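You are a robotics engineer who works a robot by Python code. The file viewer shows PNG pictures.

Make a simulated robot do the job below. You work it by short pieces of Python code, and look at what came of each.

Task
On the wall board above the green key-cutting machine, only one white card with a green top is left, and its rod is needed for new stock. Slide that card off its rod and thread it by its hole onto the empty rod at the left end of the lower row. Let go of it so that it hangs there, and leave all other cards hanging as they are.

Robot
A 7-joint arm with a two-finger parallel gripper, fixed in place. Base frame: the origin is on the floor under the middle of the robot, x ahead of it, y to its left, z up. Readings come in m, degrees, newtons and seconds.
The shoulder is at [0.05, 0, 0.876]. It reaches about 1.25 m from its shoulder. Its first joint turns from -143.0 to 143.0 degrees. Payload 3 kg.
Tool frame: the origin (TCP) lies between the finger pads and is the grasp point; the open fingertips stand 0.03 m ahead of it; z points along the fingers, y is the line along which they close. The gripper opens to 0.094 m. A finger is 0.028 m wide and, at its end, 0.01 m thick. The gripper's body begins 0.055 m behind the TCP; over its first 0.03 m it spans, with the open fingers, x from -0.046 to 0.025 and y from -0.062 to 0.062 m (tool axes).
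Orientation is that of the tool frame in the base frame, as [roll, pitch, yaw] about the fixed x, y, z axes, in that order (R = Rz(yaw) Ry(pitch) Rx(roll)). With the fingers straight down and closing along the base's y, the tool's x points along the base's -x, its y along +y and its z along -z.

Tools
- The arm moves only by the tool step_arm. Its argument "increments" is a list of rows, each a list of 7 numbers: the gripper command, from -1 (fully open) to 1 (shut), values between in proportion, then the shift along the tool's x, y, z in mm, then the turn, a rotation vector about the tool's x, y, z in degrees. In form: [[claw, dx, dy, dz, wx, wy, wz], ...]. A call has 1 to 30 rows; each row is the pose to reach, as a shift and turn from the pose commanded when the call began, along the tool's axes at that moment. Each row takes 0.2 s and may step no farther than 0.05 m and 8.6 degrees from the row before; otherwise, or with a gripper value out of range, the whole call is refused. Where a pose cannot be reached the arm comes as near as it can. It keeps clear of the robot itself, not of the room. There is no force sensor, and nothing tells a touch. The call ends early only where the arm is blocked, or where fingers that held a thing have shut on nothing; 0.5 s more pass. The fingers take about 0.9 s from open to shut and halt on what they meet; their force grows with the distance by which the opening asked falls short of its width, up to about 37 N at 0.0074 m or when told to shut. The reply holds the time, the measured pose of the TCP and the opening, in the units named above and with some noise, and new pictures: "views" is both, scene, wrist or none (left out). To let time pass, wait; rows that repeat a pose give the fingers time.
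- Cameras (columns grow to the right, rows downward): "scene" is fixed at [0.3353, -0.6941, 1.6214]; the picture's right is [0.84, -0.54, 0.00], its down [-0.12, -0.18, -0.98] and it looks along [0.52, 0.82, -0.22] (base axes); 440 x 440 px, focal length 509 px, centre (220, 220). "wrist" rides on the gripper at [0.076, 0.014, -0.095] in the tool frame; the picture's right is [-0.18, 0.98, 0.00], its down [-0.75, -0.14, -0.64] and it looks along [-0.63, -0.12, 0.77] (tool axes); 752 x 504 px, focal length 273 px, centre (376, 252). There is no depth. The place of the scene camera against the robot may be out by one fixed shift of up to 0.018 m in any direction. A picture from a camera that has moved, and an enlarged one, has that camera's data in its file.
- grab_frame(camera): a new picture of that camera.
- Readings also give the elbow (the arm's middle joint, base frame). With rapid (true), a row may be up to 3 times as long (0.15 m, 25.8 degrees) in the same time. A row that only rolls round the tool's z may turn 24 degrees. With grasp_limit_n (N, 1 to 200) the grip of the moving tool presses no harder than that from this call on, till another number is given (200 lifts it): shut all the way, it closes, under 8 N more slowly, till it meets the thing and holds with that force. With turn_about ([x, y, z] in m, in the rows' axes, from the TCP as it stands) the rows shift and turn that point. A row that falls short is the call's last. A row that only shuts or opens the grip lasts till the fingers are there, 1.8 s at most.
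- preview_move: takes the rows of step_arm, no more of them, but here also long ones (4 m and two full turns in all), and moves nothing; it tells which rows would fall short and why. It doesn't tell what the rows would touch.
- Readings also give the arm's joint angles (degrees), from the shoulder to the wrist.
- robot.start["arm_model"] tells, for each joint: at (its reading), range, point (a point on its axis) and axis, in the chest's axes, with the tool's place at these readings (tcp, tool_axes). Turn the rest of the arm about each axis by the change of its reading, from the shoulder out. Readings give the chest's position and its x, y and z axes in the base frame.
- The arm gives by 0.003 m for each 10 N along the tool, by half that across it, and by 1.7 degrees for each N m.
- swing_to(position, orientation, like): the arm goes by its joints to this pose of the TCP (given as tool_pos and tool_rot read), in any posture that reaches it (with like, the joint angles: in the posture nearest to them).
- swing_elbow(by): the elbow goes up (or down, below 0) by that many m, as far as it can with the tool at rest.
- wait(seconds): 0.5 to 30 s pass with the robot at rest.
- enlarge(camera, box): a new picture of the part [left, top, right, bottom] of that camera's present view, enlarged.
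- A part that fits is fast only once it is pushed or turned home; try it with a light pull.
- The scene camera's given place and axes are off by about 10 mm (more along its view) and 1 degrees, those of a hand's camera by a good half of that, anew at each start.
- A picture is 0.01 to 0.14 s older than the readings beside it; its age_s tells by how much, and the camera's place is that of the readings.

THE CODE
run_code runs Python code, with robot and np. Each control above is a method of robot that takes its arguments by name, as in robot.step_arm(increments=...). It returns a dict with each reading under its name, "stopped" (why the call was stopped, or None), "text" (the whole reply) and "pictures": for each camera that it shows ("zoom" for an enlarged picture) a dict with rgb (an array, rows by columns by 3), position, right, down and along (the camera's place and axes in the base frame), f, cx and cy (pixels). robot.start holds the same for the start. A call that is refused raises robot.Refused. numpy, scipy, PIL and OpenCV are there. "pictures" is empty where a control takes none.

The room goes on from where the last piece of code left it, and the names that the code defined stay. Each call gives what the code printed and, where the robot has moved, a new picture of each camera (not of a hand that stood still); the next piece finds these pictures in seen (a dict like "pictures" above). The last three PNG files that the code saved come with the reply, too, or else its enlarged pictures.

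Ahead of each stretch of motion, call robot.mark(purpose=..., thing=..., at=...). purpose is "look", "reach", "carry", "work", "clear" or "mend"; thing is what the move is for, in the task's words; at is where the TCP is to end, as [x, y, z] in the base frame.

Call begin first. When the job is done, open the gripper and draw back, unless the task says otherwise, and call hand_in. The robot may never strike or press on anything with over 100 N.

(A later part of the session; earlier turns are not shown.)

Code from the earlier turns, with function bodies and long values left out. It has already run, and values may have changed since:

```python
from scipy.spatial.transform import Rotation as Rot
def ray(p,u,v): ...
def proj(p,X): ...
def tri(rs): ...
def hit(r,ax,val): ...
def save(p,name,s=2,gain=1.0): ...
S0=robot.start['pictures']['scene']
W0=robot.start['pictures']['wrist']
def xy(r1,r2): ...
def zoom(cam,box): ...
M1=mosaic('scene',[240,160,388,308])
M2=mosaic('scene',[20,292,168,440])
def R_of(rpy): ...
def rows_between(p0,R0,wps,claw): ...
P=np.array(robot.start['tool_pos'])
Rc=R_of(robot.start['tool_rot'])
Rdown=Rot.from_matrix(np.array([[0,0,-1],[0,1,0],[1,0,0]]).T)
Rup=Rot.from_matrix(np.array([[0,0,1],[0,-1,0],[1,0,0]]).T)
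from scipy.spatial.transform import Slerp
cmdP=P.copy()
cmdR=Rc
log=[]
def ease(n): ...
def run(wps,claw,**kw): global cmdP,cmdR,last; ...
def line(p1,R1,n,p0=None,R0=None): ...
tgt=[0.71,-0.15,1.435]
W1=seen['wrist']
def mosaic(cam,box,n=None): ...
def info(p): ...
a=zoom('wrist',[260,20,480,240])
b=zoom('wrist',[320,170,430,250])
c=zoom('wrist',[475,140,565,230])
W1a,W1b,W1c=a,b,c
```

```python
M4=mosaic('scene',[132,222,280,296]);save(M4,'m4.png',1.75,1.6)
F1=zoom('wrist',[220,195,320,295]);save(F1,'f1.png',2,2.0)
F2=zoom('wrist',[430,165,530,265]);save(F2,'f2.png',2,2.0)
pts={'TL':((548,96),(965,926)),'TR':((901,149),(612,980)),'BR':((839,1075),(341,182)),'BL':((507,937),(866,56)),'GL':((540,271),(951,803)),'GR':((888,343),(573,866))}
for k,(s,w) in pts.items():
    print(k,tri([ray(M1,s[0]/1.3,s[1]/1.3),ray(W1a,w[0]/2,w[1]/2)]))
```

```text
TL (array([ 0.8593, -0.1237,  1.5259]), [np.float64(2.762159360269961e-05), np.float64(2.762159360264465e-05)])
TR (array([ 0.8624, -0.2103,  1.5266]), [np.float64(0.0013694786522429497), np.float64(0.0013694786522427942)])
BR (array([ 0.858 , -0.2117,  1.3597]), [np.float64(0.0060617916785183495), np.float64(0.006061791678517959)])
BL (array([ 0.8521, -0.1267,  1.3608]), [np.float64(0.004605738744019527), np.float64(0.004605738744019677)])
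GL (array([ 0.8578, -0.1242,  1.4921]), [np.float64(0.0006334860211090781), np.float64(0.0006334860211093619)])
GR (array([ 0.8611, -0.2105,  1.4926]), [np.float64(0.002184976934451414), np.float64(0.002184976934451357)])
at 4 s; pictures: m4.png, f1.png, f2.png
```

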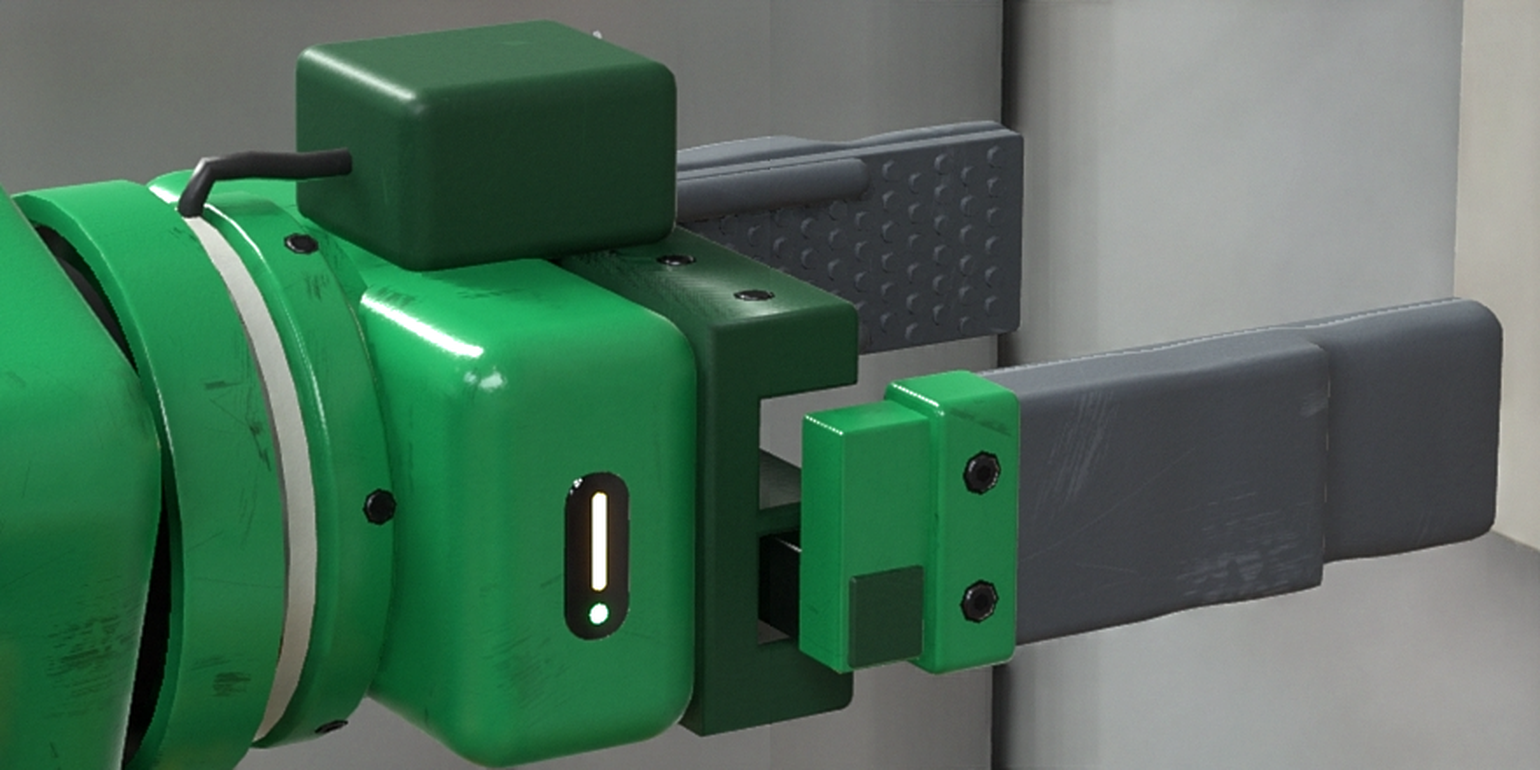

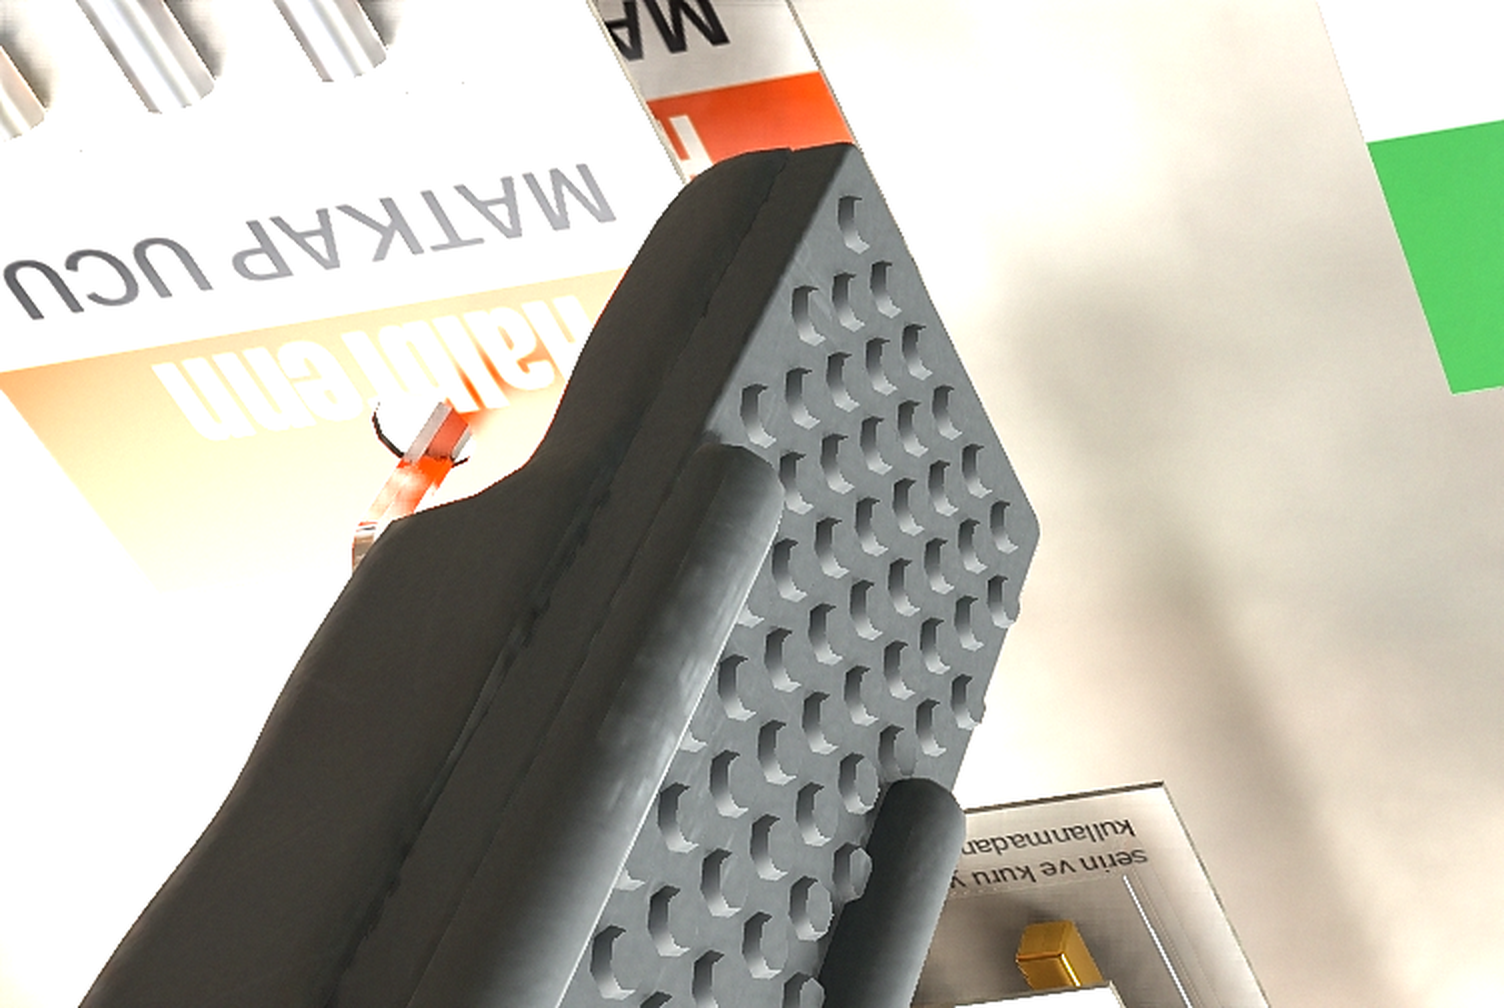

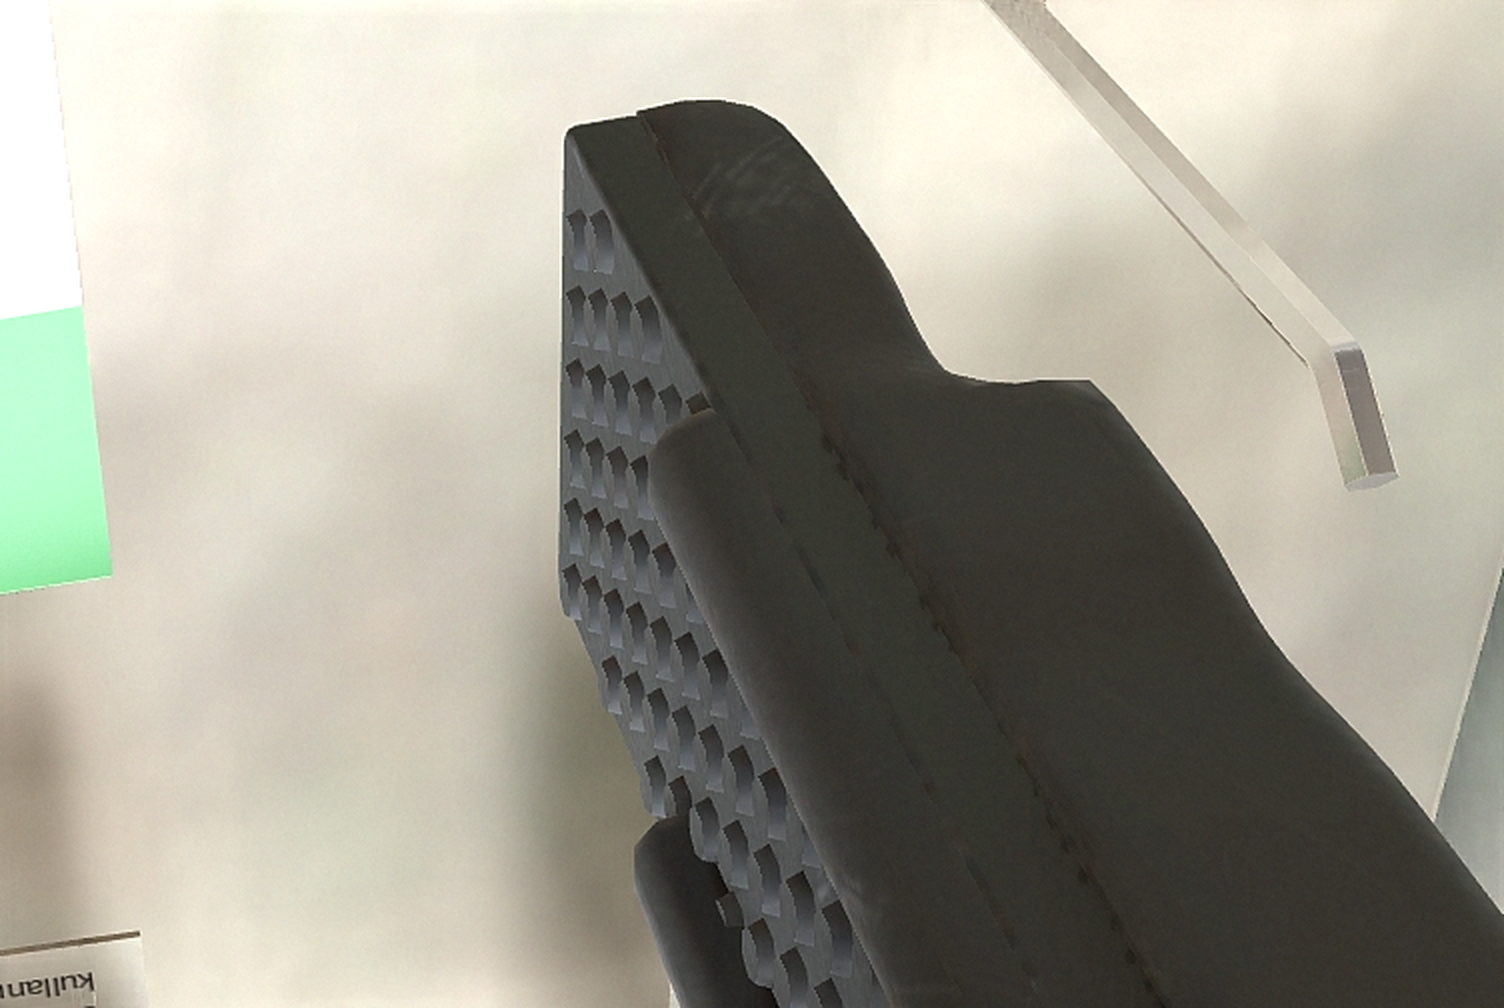

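```python
from scipy.optimize import least_squares
def camR(p): 
    return Rot.from_matrix(np.array([p['right'],p['down'],p['along']]).T)
poses={0:(np.array(robot.start['tool_pos']),R_of(robot.start['tool_rot'])),1:(np.array(log[0]['tool_pos']),R_of(log[0]['tool_rot']))}
for i,w in ((0,W0),(1,W1)):
    print(poses[i][1].inv().apply(w['position']-poses[i][0]),(poses[i][1].inv()*camR(w)).as_matrix().T.ravel())
mountP=np.array([0.076,0.014,-0.095]);mountR=Rot.concatenate([poses[0][1].inv()*camR(W0),poses[1][1].inv()*camR(W1)]).mean()
obs=[]
def ob(cam,pose,name,p,u,v,s,sig=2.0):
    # u,v in the saved picture of scale s
    obs.append((cam,pose,name,np.array([(u/s-p['cx'])/p['f'],(v/s-p['cy'])/p['f']]),sig/s/p['f']))
for k,(s,w) in pts.items():
    ob('s',0,k,M1,*s,1.3);ob('w',1,k,W1a,*w,2)
ob('w',1,'TL',W1b,1277,656,2);ob('w',1,'TR',W1b,304,807,2);ob('w',1,'GL',W1b,1238,317,2);ob('w',1,'GR',W1b,197,492,2)
ob('s',0,'hole',M1,712,213,1.3);ob('w',1,'hole',W1b,746,574,2,3)
ob('s',0,'tip1',M1,602,167,1.3);ob('w',1,'tip1',W1b,767,854,2,3)
ob('s',0,'tip2',M1,70,75,1.3);ob('w',1,'tip2',W1c,993,815,2,3)
ob('s',0,'bend2',M1,106,108,1.3,3);ob('w',1,'bend2',W1c,955,680,2,8)
ob('s',0,'root2',M1,534,82,1.3,4);ob('w',1,'root2',W1c,492,170,2,5)
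# tool points: t_ prefix
ob('s',0,'t_Lp',M2,530,955,1.3,3);ob('s',0,'t_Lm',M2,661,917,1.3,3)
ob('s',1,'t_Lp',M4,1020,332,1.75,3);ob('s',1,'t_Lm',M4,1024,135,1.75,3)
ob('w',1,'t_Lp',F2,566,128,2,4);ob('w',1,'t_Lm',F2,559,580,2,8)
ob('w',1,'t_Rp',F1,855,141,2,4);ob('w',1,'t_Rm',F1,1042,530,2,5)
ob('s',0,'t_s1',M2,751,856,1.3);ob('s',0,'t_s2',M2,833,832,1.3);ob('s',0,'t_led',M2,719,604,1.3);ob('s',0,'t_s3',M2,737,453,1.3)
ob('s',1,'t_s1',M4,980,601,1.75);ob('s',1,'t_s2',M4,982,472,1.75);ob('s',1,'t_led',M4,598,614,1.75);ob('s',1,'t_s3',M4,379,507,1.75)
for n,s,w in (('t_b1',(607,738),(383,736)),('t_b2',(572,691),(517,721)),('t_b3',(497,591),(885,684)),('t_b4',(467,551),(1055,667))):
    ob('s',0,n,M2,*s,1.3,2.5);ob('w',0,n,W0,*w,2,2.5)
init={'TL':[.857,-.124,1.526],'TR':[.857,-.21,1.526],'BR':[.857,-.21,1.36],'BL':[.857,-.124,1.36],'GL':[.857,-.124,1.49],'GR':[.857,-.21,1.49],'hole':[.857,-.167,1.51],'tip1':[.83,-.167,1.52],'tip2':[.83,0,1.52],'bend2':[.84,0,1.51],'root2':[.96,0,1.51],
 't_Lp':[.014,.047,.03],'t_Lm':[-.014,.047,.03],'t_Rp':[.014,-.047,.03],'t_Rm':[-.014,-.047,.03],'t_s1':[.008,-.07,-.05],'t_s2':[-.008,-.07,-.05],'t_led':[.008,-.055,-.09],'t_s3':[0,-.04,-.12],
 't_b1':[.025,-.05,-.065],'t_b2':[.025,-.03,-.065],'t_b3':[.025,.03,-.065],'t_b4':[.025,.05,-.065]}
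def extra(X):
    r=[]
    m=np.array([1,-1,1]);mx=np.array([-1,1,1])
    r+=list((X['t_Lp']-X['t_Rp']*m)/0.0002)+list((X['t_Lm']-X['t_Rm']*m)/0.0002)+list((X['t_Lp']-X['t_Lm']*mx)/0.0002)
    r+=list((X['t_Lp']-[.014,.0473,.03])/[0.0007,0.0005,0.0007])
    r+=list((X['t_s1']-X['t_s2']*mx)/0.0002)+list((X['t_b1']-X['t_b4']*m)/0.0002)+list((X['t_b2']-X['t_b3']*m)/0.0002)
    r+=[X['t_s3'][0]/0.0004]
    r+=list((X['TL']-X['TR']-X['BL']+X['BR'])/0.0002)
    r+=[(X['TL']-X['TR'])@(X['TL']-X['BL'])/0.16/0.0002]
    r+=[(X['tip1'][2]-X['tip2'][2])/0.0003]
    return r
extras=[extra]
def solve(verbose=True):
    global SOL
    names=list(init);pk=list(poses)
    def unpack(x):
        sc=(S0['position']+x[0:3],Rot.from_rotvec(x[3:6])*camR(S0))
        mt=(mountP+x[6:9],Rot.from_rotvec(x[9:12])*mountR)
        ps={k:(poses[k][0]+x[12+6*i:15+6*i],Rot.from_rotvec(x[15+6*i:18+6*i])*poses[k][1]) for i,k in enumerate(pk)}
        o=12+6*len(pk)
        X={n:x[o+3*i:o+3*i+3] for i,n in enumerate(names)}
        return sc,mt,ps,X
    def res(x):
        sc,mt,ps,X=unpack(x);r=[]
        sM=sc[1].as_matrix();mM=mt[1].as_matrix();pM={k:v[1].as_matrix() for k,v in ps.items()}
        for cam,pose,n,uv,sig in obs:
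            Y=X[n];p=ps[pose][0];M=pM[pose]
            if n.startswith('t_'):Y=p+M@Y
            c=sM.T@(Y-sc[0]) if cam=='s' else mM.T@(M.T@(Y-p)-mt[0])
            r+=list((c[:2]/c[2]-uv)/sig)
        r+=list(x[0:3]/0.012)+list(x[3:6]/0.015)+list(x[6:9]/0.005)+list(x[9:12]/0.009)
        for i in range(len(pk)): r+=list(x[12+6*i:15+6*i]/0.0005)+list(x[15+6*i:18+6*i]/0.002)
        for e in extras: r+=e(X)
        return np.array(r)
    x0=np.concatenate([np.zeros(12+6*len(pk))]+[np.array(init[n],float) for n in names])
    s=least_squares(res,x0,x_scale=0.001)
    cov=np.linalg.inv(s.jac.T@s.jac);sd=np.sqrt(np.diag(cov))
    SOL=unpack(s.x);o=12+6*len(pk)
    if verbose:
        print('cost',2*s.cost,'n',len(s.fun)-len(s.x));print('scene',s.x[:3],np.degrees(s.x[3:6]));print('mount',s.x[6:9],np.degrees(s.x[9:12]))
        for i,k in enumerate(pk):print('pose',k,s.x[12+6*i:15+6*i],np.degrees(s.x[15+6*i:18+6*i]))
        for i,n in enumerate(names):print(n,SOL[3][n],sd[o+3*i:o+3*i+3])
        for i,oo in enumerate(obs):
            if np.abs(s.fun[2*i:2*i+2]).max()>2:print('res',oo[:3],s.fun[2*i:2*i+2])
    return s
s=solve()
X=SOL[3];print('w',np.linalg.norm(X['TL']-X['TR']),'h',np.linalg.norm(X['TL']-X['BL']))
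```

```text
[ 0.0772  0.0148 -0.0935] [-0.1837  0.983   0.0003 -0.7532 -0.1406 -0.6426 -0.6316 -0.1182  0.7662]
[ 0.076   0.0143 -0.0952] [-0.1834  0.983   0.0027 -0.7551 -0.1392 -0.6406 -0.6294 -0.1195  0.7678]
cost 67.33710491125312 n 58
scene [ 0.0144  0.0037 -0.0055] [ 0.1816 -1.3072  0.3625]
mount [ 0.0046  0.0033 -0.0021] [-0.0421 -0.6691  0.1785]
pose 0 [ 0.0005 -0.0003 -0.0003] [ 0.0424  0.0965 -0.0234]
pose 1 [-0.0005  0.0003  0.0003] [0.021  0.0725 0.0138]
TL [ 0.8691 -0.1197  1.5347] [0.0016 0.0008 0.001 ]
TR [ 0.8695 -0.21    1.5346] [0.0016 0.0008 0.001 ]
BR [ 0.8707 -0.21    1.3642] [0.0015 0.0007 0.0008]
BL [ 0.8703 -0.1197  1.3643] [0.0015 0.0007 0.0008]
GL [ 0.8696 -0.1196  1.5004] [0.0016 0.0007 0.0009]
GR [ 0.8697 -0.21    1.5003] [0.0015 0.0008 0.0009]
hole [ 0.8698 -0.1649  1.5176] [0.0016 0.0008 0.001 ]
tip1 [ 0.8419 -0.1649  1.5277] [0.0014 0.0007 0.0009]
tip2 [0.8417 0.001  1.5278] [0.0016 0.0012 0.001 ]
bend2 [0.8518 0.001  1.5202] [0.0018 0.0014 0.0011]
root2 [0.9748 0.0015 1.5209] [0.0028 0.0016 0.0014]
t_Lp [0.0137 0.0479 0.0297] [0.0002 0.0003 0.0007]
t_Lm [-0.0138  0.0479  0.0297] [0.0002 0.0003 0.0007]
t_Rp [ 0.0137 -0.0478  0.0297] [0.0002 0.0003 0.0007]
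t_Rm [-0.0138 -0.0479  0.0297] [0.0002 0.0003 0.0007]
t_s1 [ 0.0076 -0.0644 -0.0495] [0.0002 0.0011 0.0007]
t_s2 [-0.0074 -0.0643 -0.0495] [0.0002 0.0011 0.0007]
t_led [ 0.0073 -0.0494 -0.0899] [0.0003 0.0012 0.0007]
t_s3 [-0.0023 -0.0313 -0.1079] [0.0003 0.0013 0.0006]
t_b1 [ 0.0249 -0.0395 -0.0645] [0.0004 0.0005 0.0006]
t_b2 [ 0.0251 -0.0216 -0.0645] [0.0005 0.0003 0.0006]
t_b3 [ 0.0251  0.0216 -0.0645] [0.0005 0.0003 0.0006]
t_b4 [ 0.0249  0.0394 -0.0645] [0.0005 0.0005 0.0006]
res ('s', 0, 't_s3') [-2.5041  0.4402]
w 0.09033531416840802 h 0.17038171717903755
at 4 s; pictures: none, as the robot has not moved
```

```python
robot.mark(purpose='reach',thing='white card with a green top',at=[0.851,-0.165,1.48])
run(line([0.825,-0.1648,1.48],Rdown,9),-1)
```

```text
time_s: 6.1
tool_pos: [0.8248, -0.1633, 1.4808]
tool_rot: [-173.9, 89.7, -174.0]
finger_gap: 0.094
joint angles: [-12.5, 4.1, 20.1, 16.7, -17.7, 2.1, -21.5]
elbow: [0.3177, -0.1578, 1.4592]
joints allow a turn about the tool's z of: [270.0, -180.0]
chest position: [0.0005, -0.0003, 0.9615]
chest axes: [[1.0, 0.0, -0.0001], [0.0, 1.0, 0.0], [0.0001, 0.0, 1.0]] None
at 6 s; pictures: scene, wrist
```

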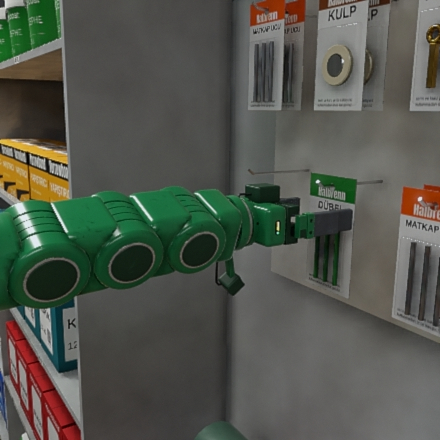

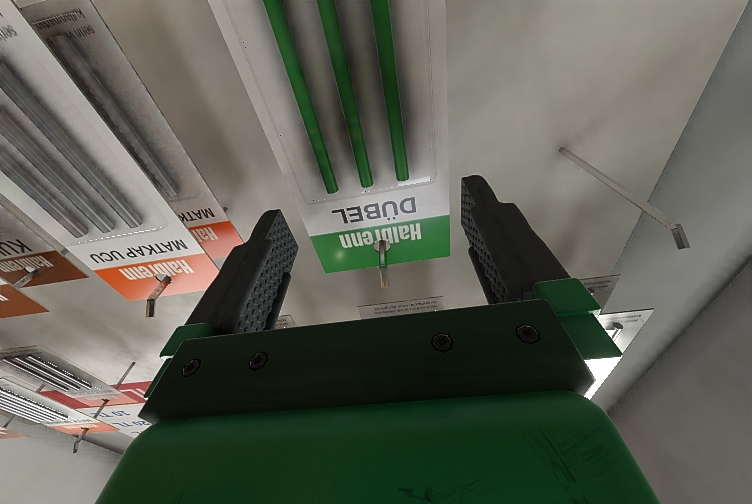

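```python
W2=seen['wrist']
W2a=zoom('wrist',[245,150,495,318]);save(W2a,'a.png',2,1.3)
W2b=zoom('wrist',[540,170,752,312]);save(W2b,'b.png',2,1.3)
M5=mosaic('scene',[240,160,388,308]);save(M5,'m5.png',1.3,1.5)
info(W2);info(W2a)
```

```text
{'position': array([ 0.7301, -0.1503,  1.4029]), 'right': array([0.0008, 0.9833, 0.1818]), 'down': array([-0.6389, -0.1393,  0.7566]), 'along': array([ 0.7692, -0.1168,  0.6281]), 'f': 272.7, 'cx': 376.0, 'cy': 252.0, 'age_s': 0.087, 'rgb': (504, 752, 3)}
{'position': array([ 0.7301, -0.1503,  1.4029]), 'right': array([0.0008, 0.9833, 0.1818]), 'down': array([-0.6389, -0.1393,  0.7566]), 'along': array([ 0.7692, -0.1168,  0.6281]), 'f': 818.0, 'cx': 394.0, 'cy': 306.0, 'age_s': 0.087, 'rgb': (504, 752, 3)}
at 6 s; pictures: a.png, b.png, m5.png
```

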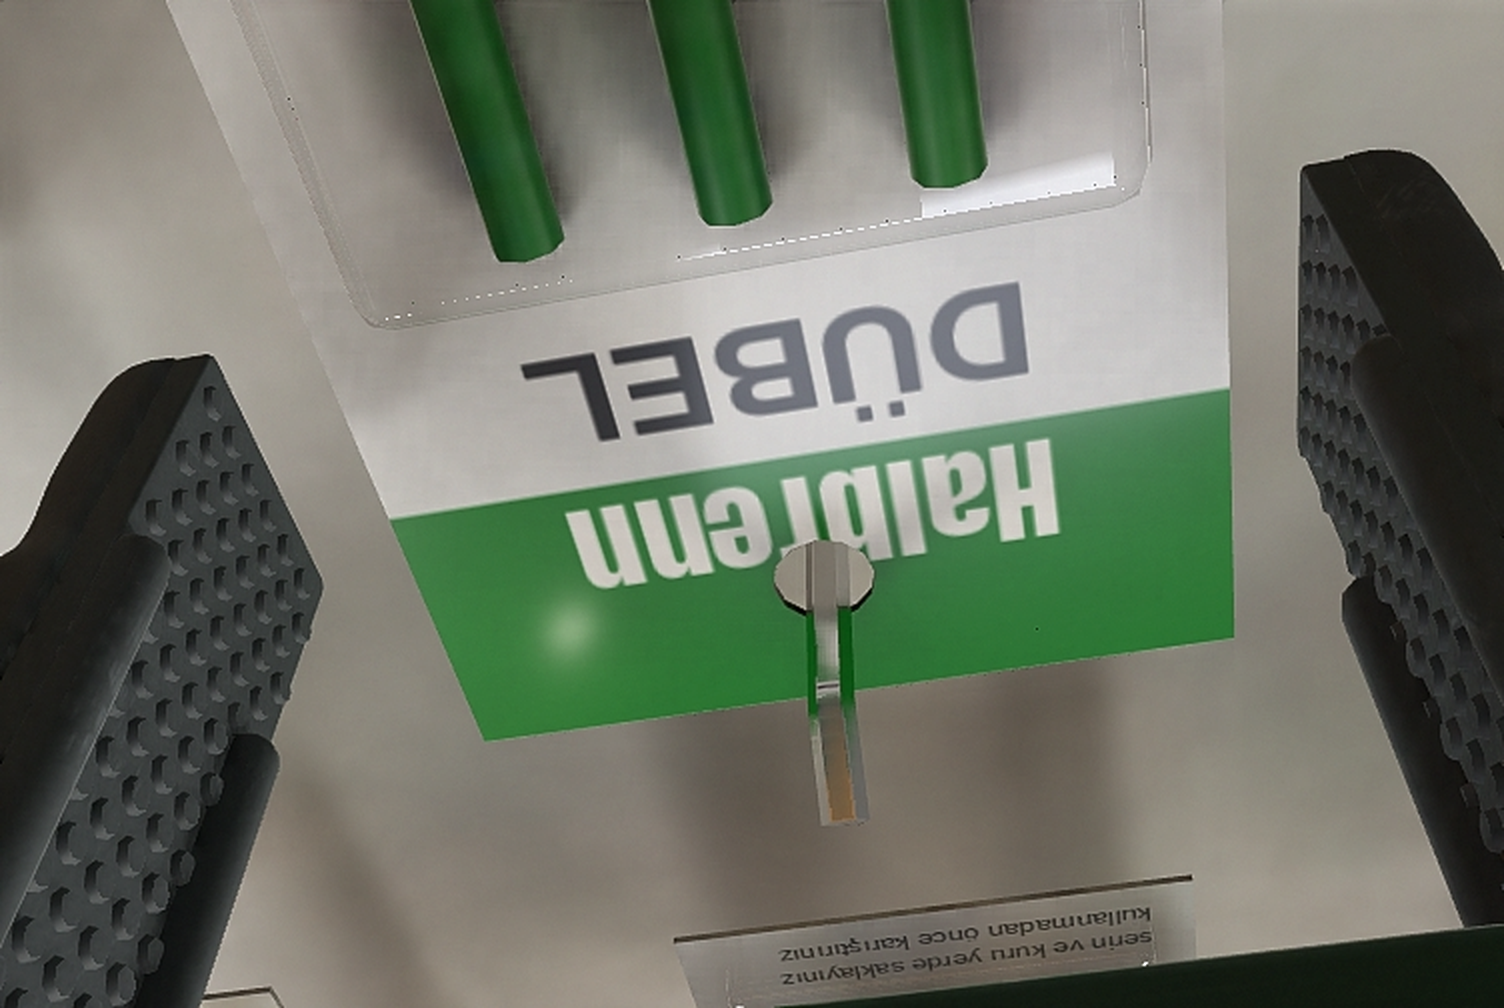

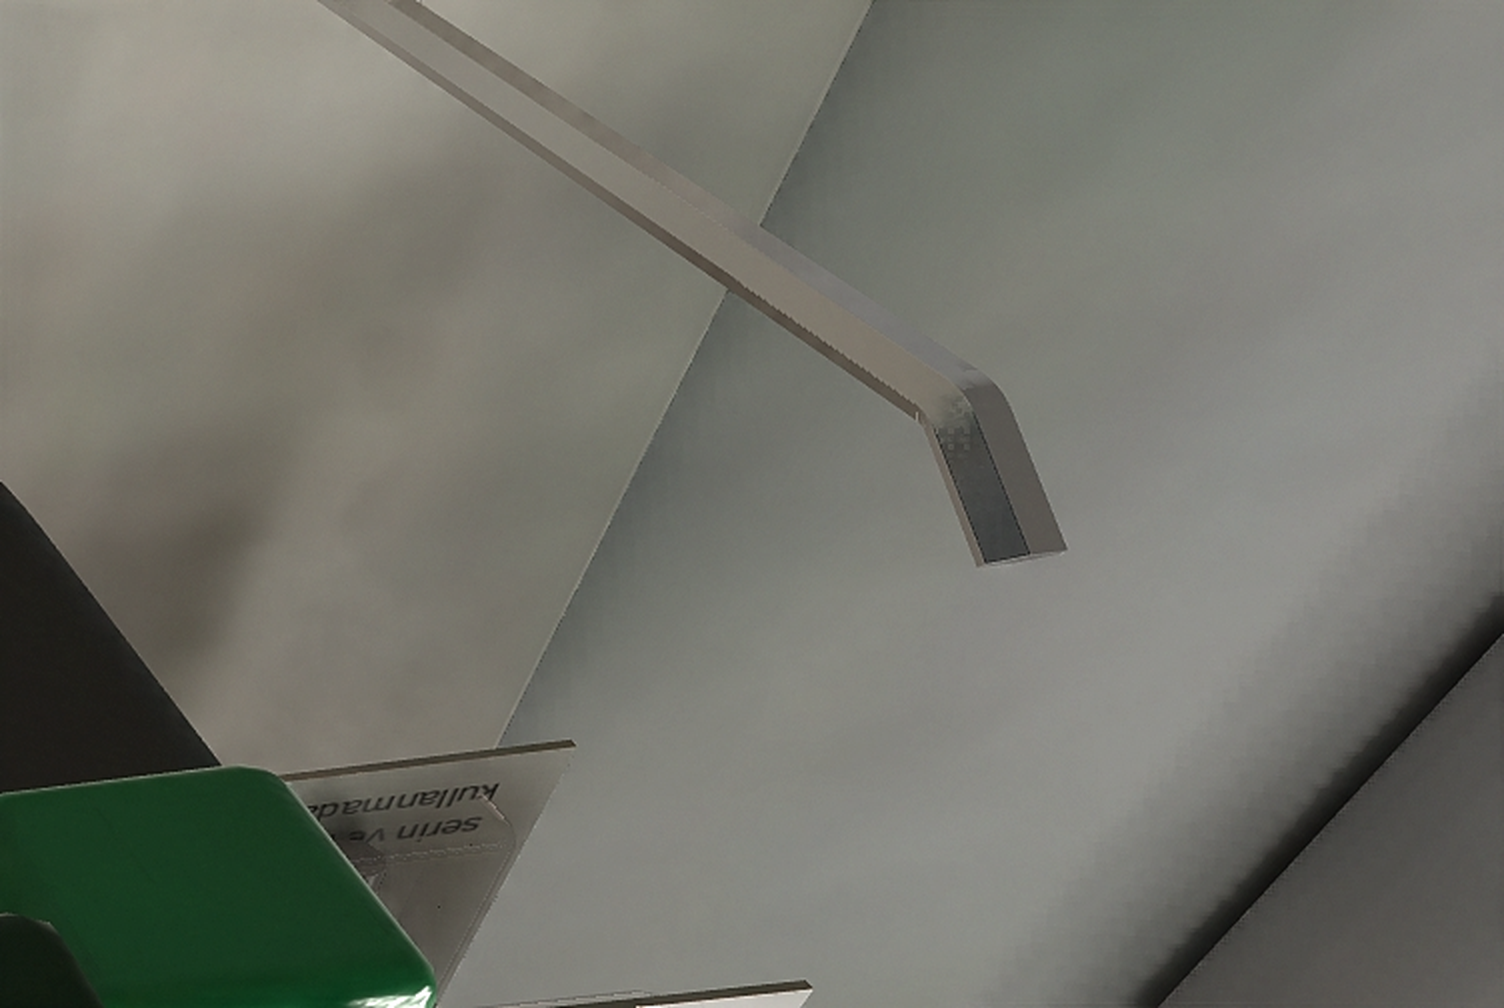

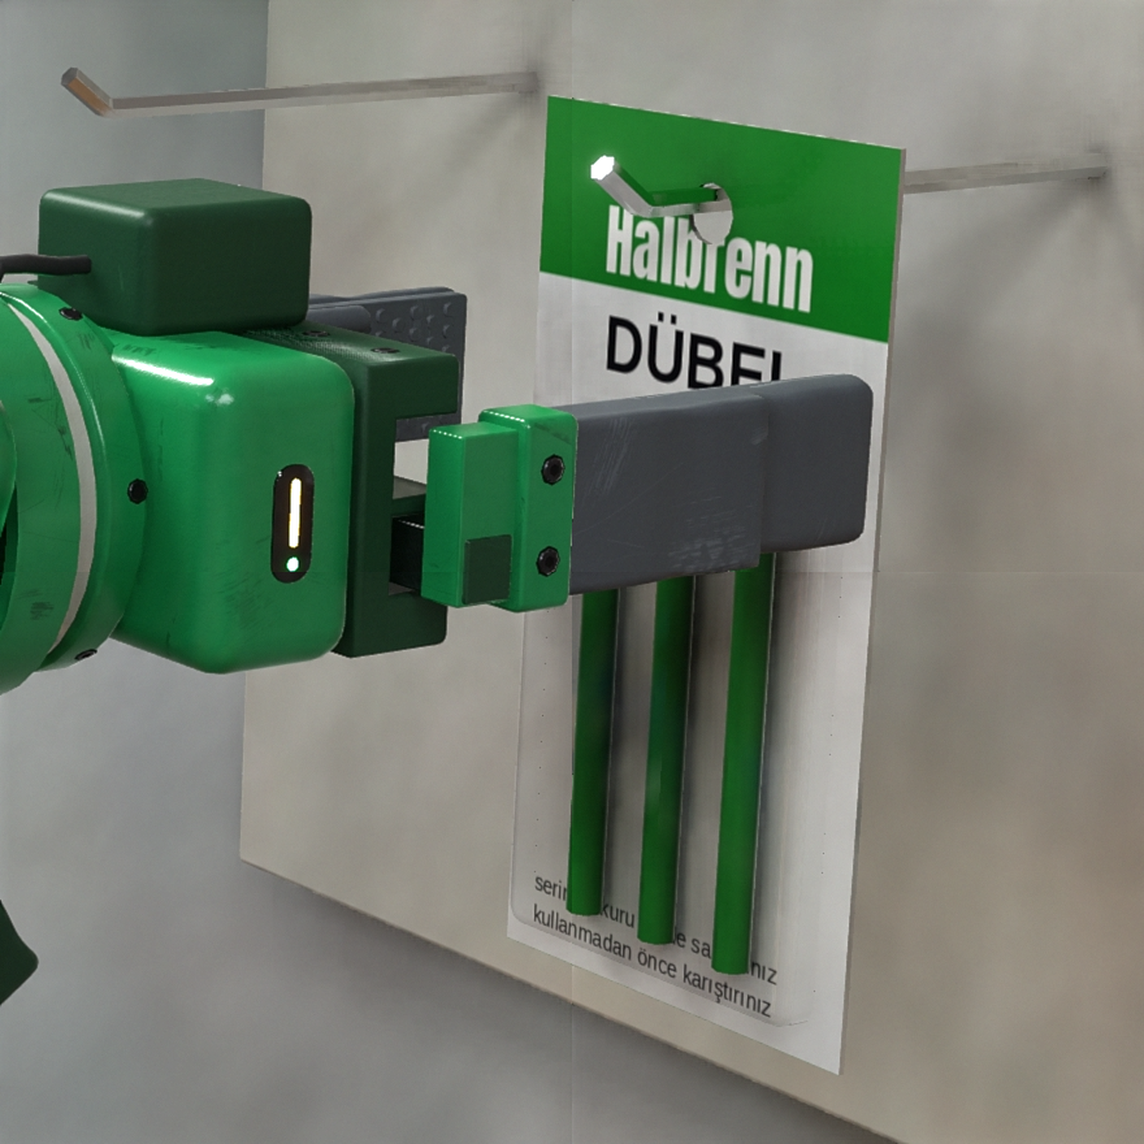

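```python
def pose_avg(r,w,cp,cR):
    Rr=R_of(r['tool_rot']);Rw=camR(w)*mountR.inv()
    pw=w['position']-Rw.apply(mountP)
    print('cmd',cp,'read',np.array(r['tool_pos']),'cam',pw,(Rr*cR.inv()).as_rotvec(degrees=True),(Rw*cR.inv()).as_rotvec(degrees=True))
    return ((np.array(r['tool_pos'])+pw+np.array(cp))/3,Rot.concatenate([Rr,Rw,cR]).mean())
poses[0]=pose_avg(robot.start,W0,np.array([0.5739,-0.034,1.189]),Rc)
poses[1]=pose_avg(log[0],W1,np.array([0.71,-0.15,1.435]),Rdown)
poses[2]=pose_avg(log[1],W2,cmdP,Rdown)
for n,uv in (('TL',(1234,637)),('TR',(485,741)),('GL',(1229,388)),('GR',(391,520)),('hole',(824,578)),('tip1',(845,821))): ob('w',2,n,W2a,*uv,2)
ob('w',2,'tip2',W2b,1022,558,2,3);ob('w',2,'bend2',W2b,962,403,2,10)
ob('s',2,'t_s1',M5,547,561,1.3);ob('s',2,'t_s2',M5,553,469,1.3);ob('s',2,'t_led',M5,292,565,1.3);ob('s',2,'t_s3',M5,138,491,1.3);ob('s',2,'t_Lm',M5,467,294,1.3,3)
def extra(X):
    r=[]
    m=np.array([1,-1,1]);mx=np.array([-1,1,1])
    r+=list((X['t_Lp']-X['t_Rp']*m)/0.0001)+list((X['t_Lm']-X['t_Rm']*m)/0.0001)+list((X['t_Lp']-X['t_Lm']*mx)/0.0001)
    r+=list((X['t_Lp']-[.014,.0475,.03])/[0.0007,0.0005,0.0007])
    r+=list((X['t_s1']-X['t_s2']*mx)/0.0002)+list((X['t_b1']-X['t_b4']*m)/0.0002)+list((X['t_b2']-X['t_b3']*m)/0.0002)
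    r+=list((X['TL']-X['TR']-X['BL']+X['BR'])/0.0002)
    r+=[(X['TL']-X['TR'])@(X['TL']-X['BL'])/0.16/0.0002]
    r+=[(X['tip1'][2]-X['tip2'][2])/0.0003]
    return r
extras=[extra]
s=solve()
X=SOL[3];print('w',np.linalg.norm(X['TL']-X['TR']),'h',np.linalg.norm(X['TL']-X['BL']))
p,R=SOL[2][2]
print(p,(R*Rdown.inv()).as_rotvec(degrees=True))
for n in ('TL','TR','GL','GR','BL','BR','hole','tip1','tip2'):print(n,R.inv().apply(X[n]-p)*1000)
```

```text
cmd [ 0.5739 -0.034   1.189 ] read [ 0.5735 -0.0342  1.1886] cam [ 0.5724 -0.0333  1.1872] [0. 0. 0.] [ 0.0543 -0.0841 -0.0076]
cmd [ 0.71  -0.15   1.435] read [ 0.7099 -0.1504  1.4352] cam [ 0.7098 -0.1502  1.435 ] [-0.0061  0.1999  0.1   ] [-0.0139  0.284   0.0458]
cmd [ 0.825  -0.1648  1.48  ] read [ 0.8248 -0.1633  1.4808] cam [ 0.8254 -0.164   1.4786] [-0.0316  0.2983 -0.1   ] [-0.1026  0.1922  0.0721]
cost 17.445553432875077 n 83
scene [ 0.0157  0.0073 -0.0033] [ 0.1139 -0.7922  0.1511]
mount [ 0.0031  0.0031 -0.0029] [-0.0545  0.0116  0.1559]
pose 0 [0.     0.0001 0.0001] [-0.0028 -0.0119  0.012 ]
pose 1 [-0.0001  0.0003 -0.0007] [-0.0609  0.0482  0.    ]
pose 2 [ 0.     -0.0004  0.0005] [-0.0135  0.0193  0.0288]
TL [ 0.8702 -0.1196  1.5317] [0.001  0.0005 0.0006]
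TR [ 0.8703 -0.2097  1.5319] [0.001  0.0005 0.0006]
BR [ 0.8699 -0.21    1.3618] [0.0011 0.0005 0.0005]
BL [ 0.8698 -0.1199  1.3618] [0.0011 0.0005 0.0005]
GL [ 0.8704 -0.1197  1.4976] [0.001  0.0005 0.0006]
GR [ 0.8702 -0.2097  1.4977] [0.001  0.0005 0.0006]
hole [ 0.8707 -0.1647  1.5148] [0.001  0.0005 0.0006]
tip1 [ 0.843  -0.1647  1.525 ] [0.0009 0.0005 0.0006]
tip2 [0.8431 0.0009 1.5251] [0.001  0.0008 0.0006]
bend2 [0.8532 0.0009 1.5174] [0.0013 0.0011 0.0008]
root2 [0.9764 0.0014 1.517 ] [0.0021 0.0012 0.001 ]
t_Lp [0.0137 0.0478 0.0297] [0.0001 0.0002 0.0006]
t_Lm [-0.0137  0.0478  0.0297] [0.0001 0.0002 0.0006]
t_Rp [ 0.0137 -0.0479  0.0297] [0.0002 0.0002 0.0006]
t_Rm [-0.0137 -0.0478  0.0297] [0.0002 0.0002 0.0006]
t_s1 [ 0.0075 -0.0633 -0.0491] [0.0002 0.0009 0.0007]
t_s2 [-0.0075 -0.0633 -0.0491] [0.0002 0.0009 0.0007]
t_led [ 0.0064 -0.0488 -0.0898] [0.0003 0.001  0.0006]
t_s3 [-0.0041 -0.0317 -0.108 ] [0.0003 0.001  0.0006]
t_b1 [ 0.0242 -0.0392 -0.0649] [0.0004 0.0004 0.0006]
t_b2 [ 0.0243 -0.0214 -0.065 ] [0.0004 0.0003 0.0006]
t_b3 [ 0.0243  0.0214 -0.065 ] [0.0004 0.0003 0.0006]
t_b4 [ 0.0242  0.0392 -0.0649] [0.0004 0.0004 0.0006]
w 0.09008818884902038 h 0.16997718078982002
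[ 0.8251 -0.1644  1.4803] [-0.0583  0.1828  0.0195]
TL [-51.6142  44.7283  45.0422]
TR [-51.6287 -45.3599  45.1032]
GL [-17.4739  44.7175  45.2571]
GR [-17.4232 -45.3395  45.1111]
BL [118.3629  44.6155  45.1771]
BR [118.38   -45.4436  45.2415]
hole [-34.612   -0.3639  45.5434]
tip1 [-44.7776  -0.3789  17.7981]
tip2 [-45.0195 165.2892  17.9773]
at 6 s; pictures: none, as the robot has not moved
```

```python
tgt=cmdP+[0.027,-0.0003,0]
robot.mark(purpose='reach',thing='white card with a green top',at=list(map(float,tgt)))
run(line(tgt,Rdown,6),-1)
W3a=zoom('wrist',[245,170,495,338]);save(W3a,'a.png',2,1.3)
M6=mosaic('scene',[240,160,388,308]);save(M6,'m5.png',1.3,1.5)
```

```text
time_s: 7.8
tool_pos: [0.8519, -0.164, 1.4799]
tool_rot: [-173.0, 89.7, -173.1]
finger_gap: 0.094
joint angles: [-18.5, 5.2, 22.0, 14.2, -17.9, 3.3, -24.5]
elbow: [0.3463, -0.1486, 1.4477]
joints allow a turn about the tool's z of: [260.0, -160.0]
chest position: [0.0005, -0.0003, 0.9615]
chest axes: [[1.0, 0.0, -0.0001], [0.0, 1.0, 0.0], [0.0001, 0.0, 1.0]] None
at 8 s; pictures: scene, wrist, a.png, m5.png
```

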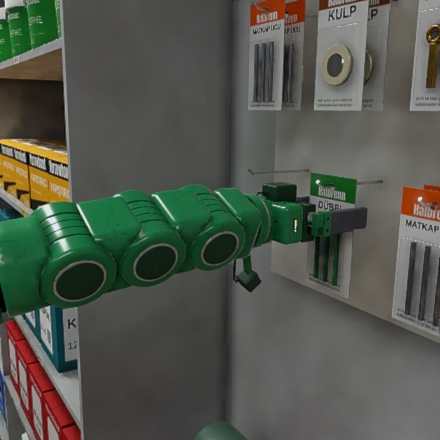

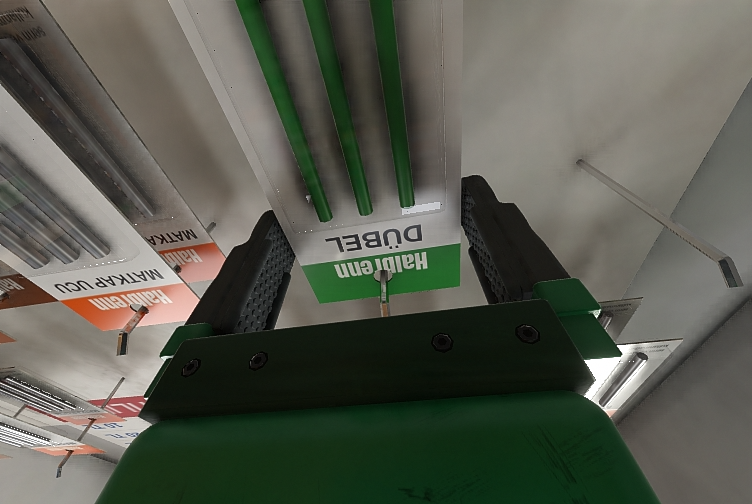

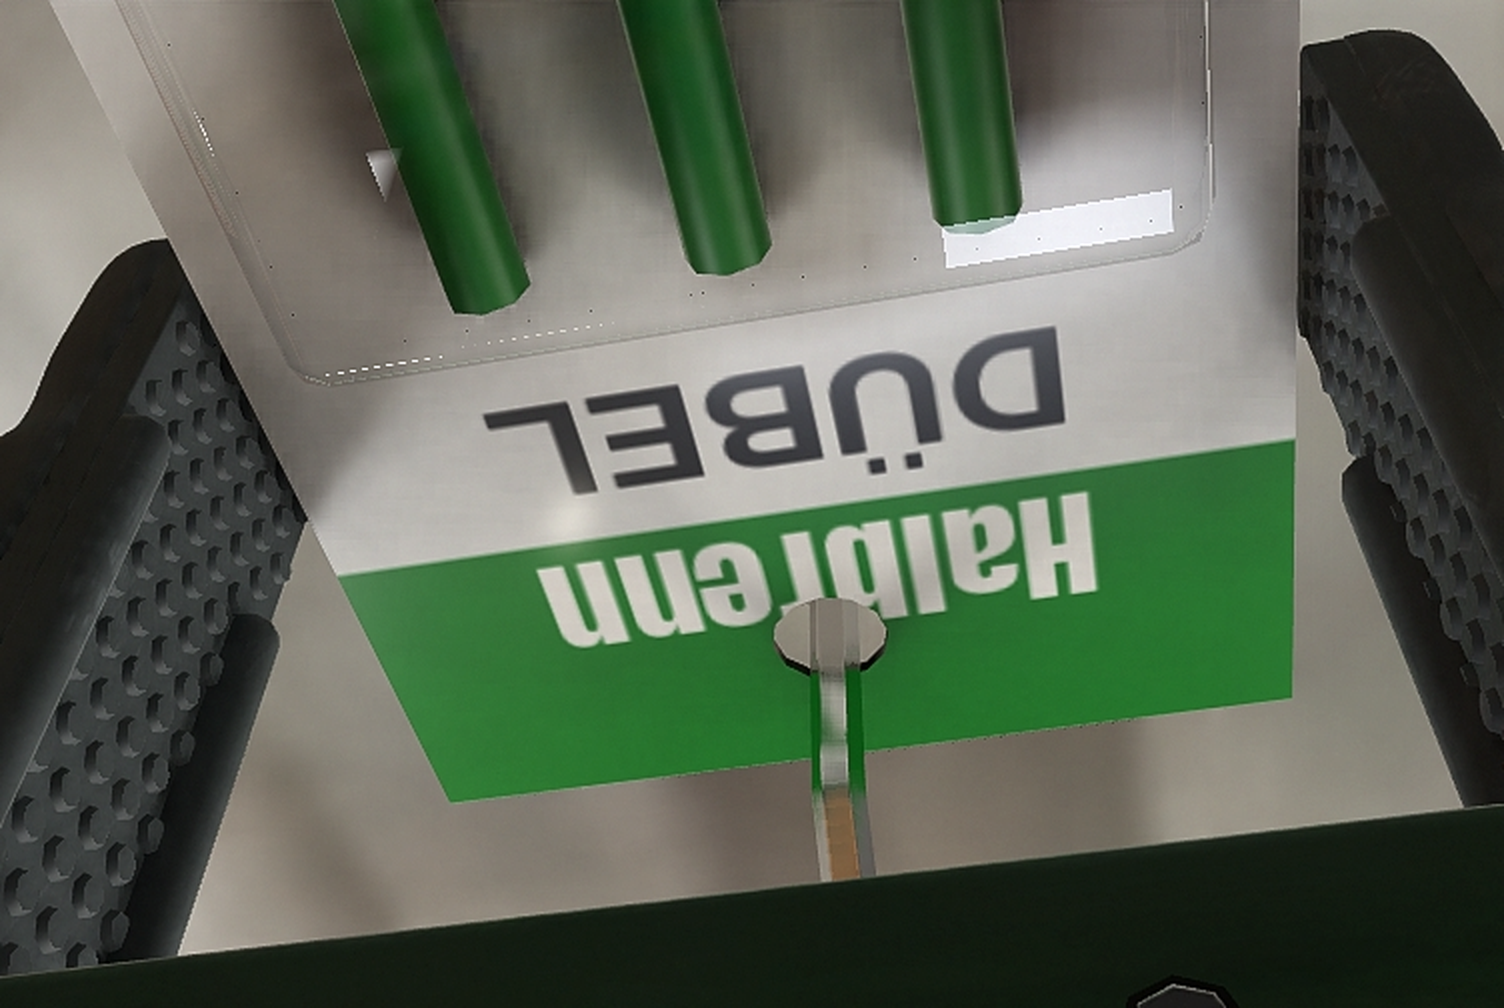

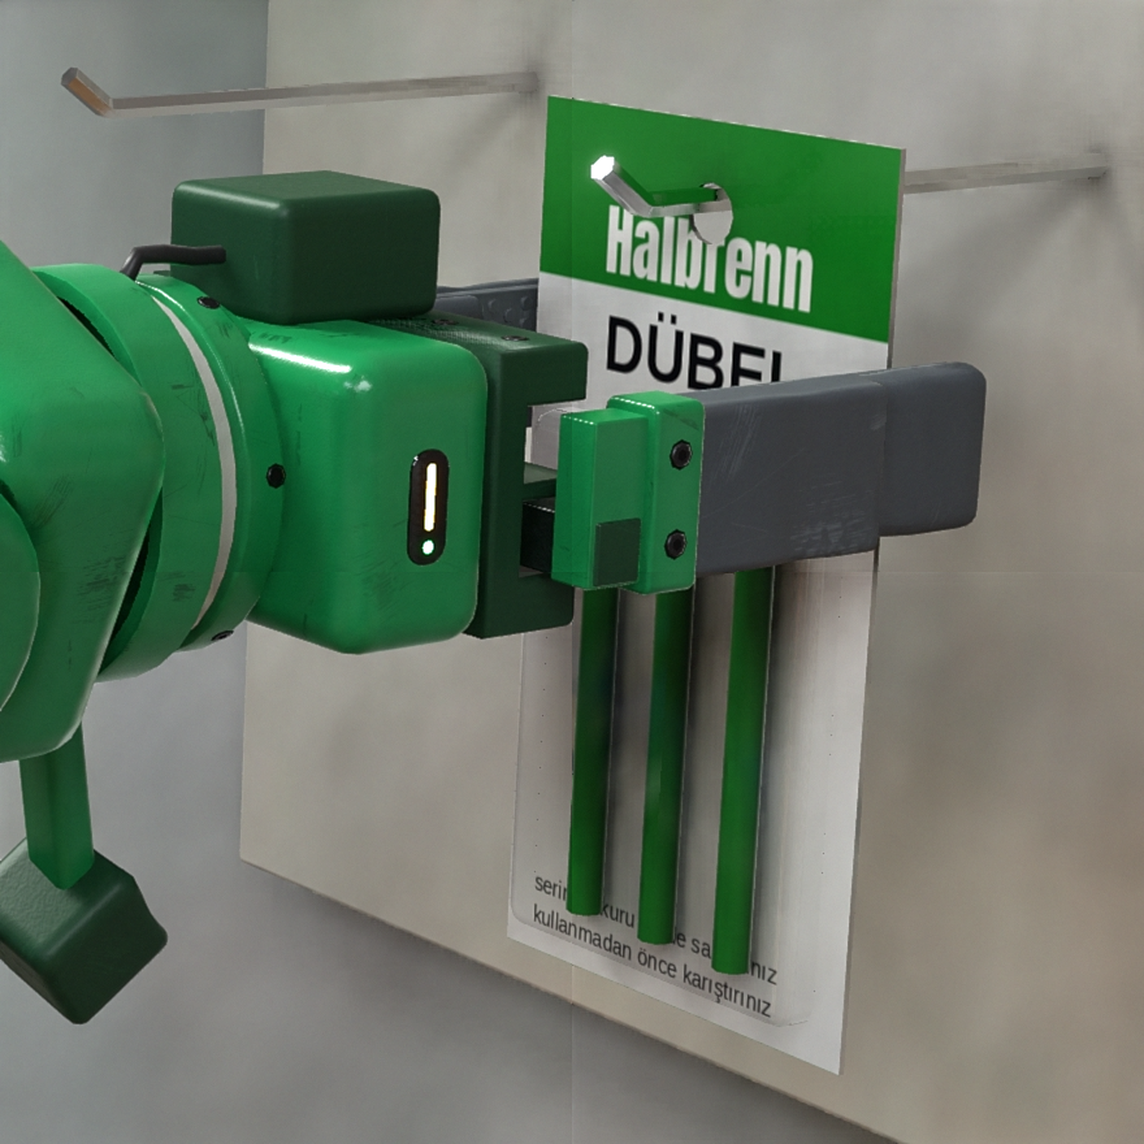

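```python
W3=seen['wrist']
poses[3]=pose_avg(log[2],W3,cmdP,Rdown)
for n,uv in (('TL',(1292,697)),('TR',(451,802)),('GL',(1295,438)),('GR',(340,576)),('hole',(830,637))): ob('w',3,n,W3a,*uv,2)
ob('s',3,'t_s1',M6,675,544,1.3);ob('s',3,'t_s2',M6,681,454,1.3);ob('s',3,'t_led',M6,428,547,1.3);ob('s',3,'t_s3',M6,276,475,1.3)
W3b=zoom('wrist',[564,170,752,296]);save(W3b,'b.png',2,1.3)
run([(cmdP,cmdR)],1,grasp_limit_n=13)
W4a=zoom('wrist',[245,170,495,338]);save(W4a,'a.png',2,1.3)
M7=zoom('scene',[295,160,369,234]);save(M7,'m5.png',2.5,1.5)
```

```text
cmd [ 0.852  -0.1651  1.48  ] read [ 0.8519 -0.164   1.4799] cam [ 0.8523 -0.1653  1.4794] [-0.0363  0.2978 -0.1   ] [-0.0259  0.2409  0.1055]
time_s: 8.8
tool_pos: [0.8516, -0.1658, 1.4804]
tool_rot: [-172.2, 89.7, -172.1]
finger_gap: 0.0893
joint angles: [-18.6, 5.2, 22.1, 14.2, -17.9, 3.3, -24.6]
elbow: [0.3423, -0.147, 1.4435]
joints allow a turn about the tool's z of: [260.0, -160.0]
chest position: [0.0005, -0.0003, 0.9615]
chest axes: [[1.0, 0.0, -0.0001], [0.0, 1.0, 0.0], [0.0001, 0.0, 1.0]] None
at 9 s; pictures: scene, wrist, b.png, a.png, m5.png
```

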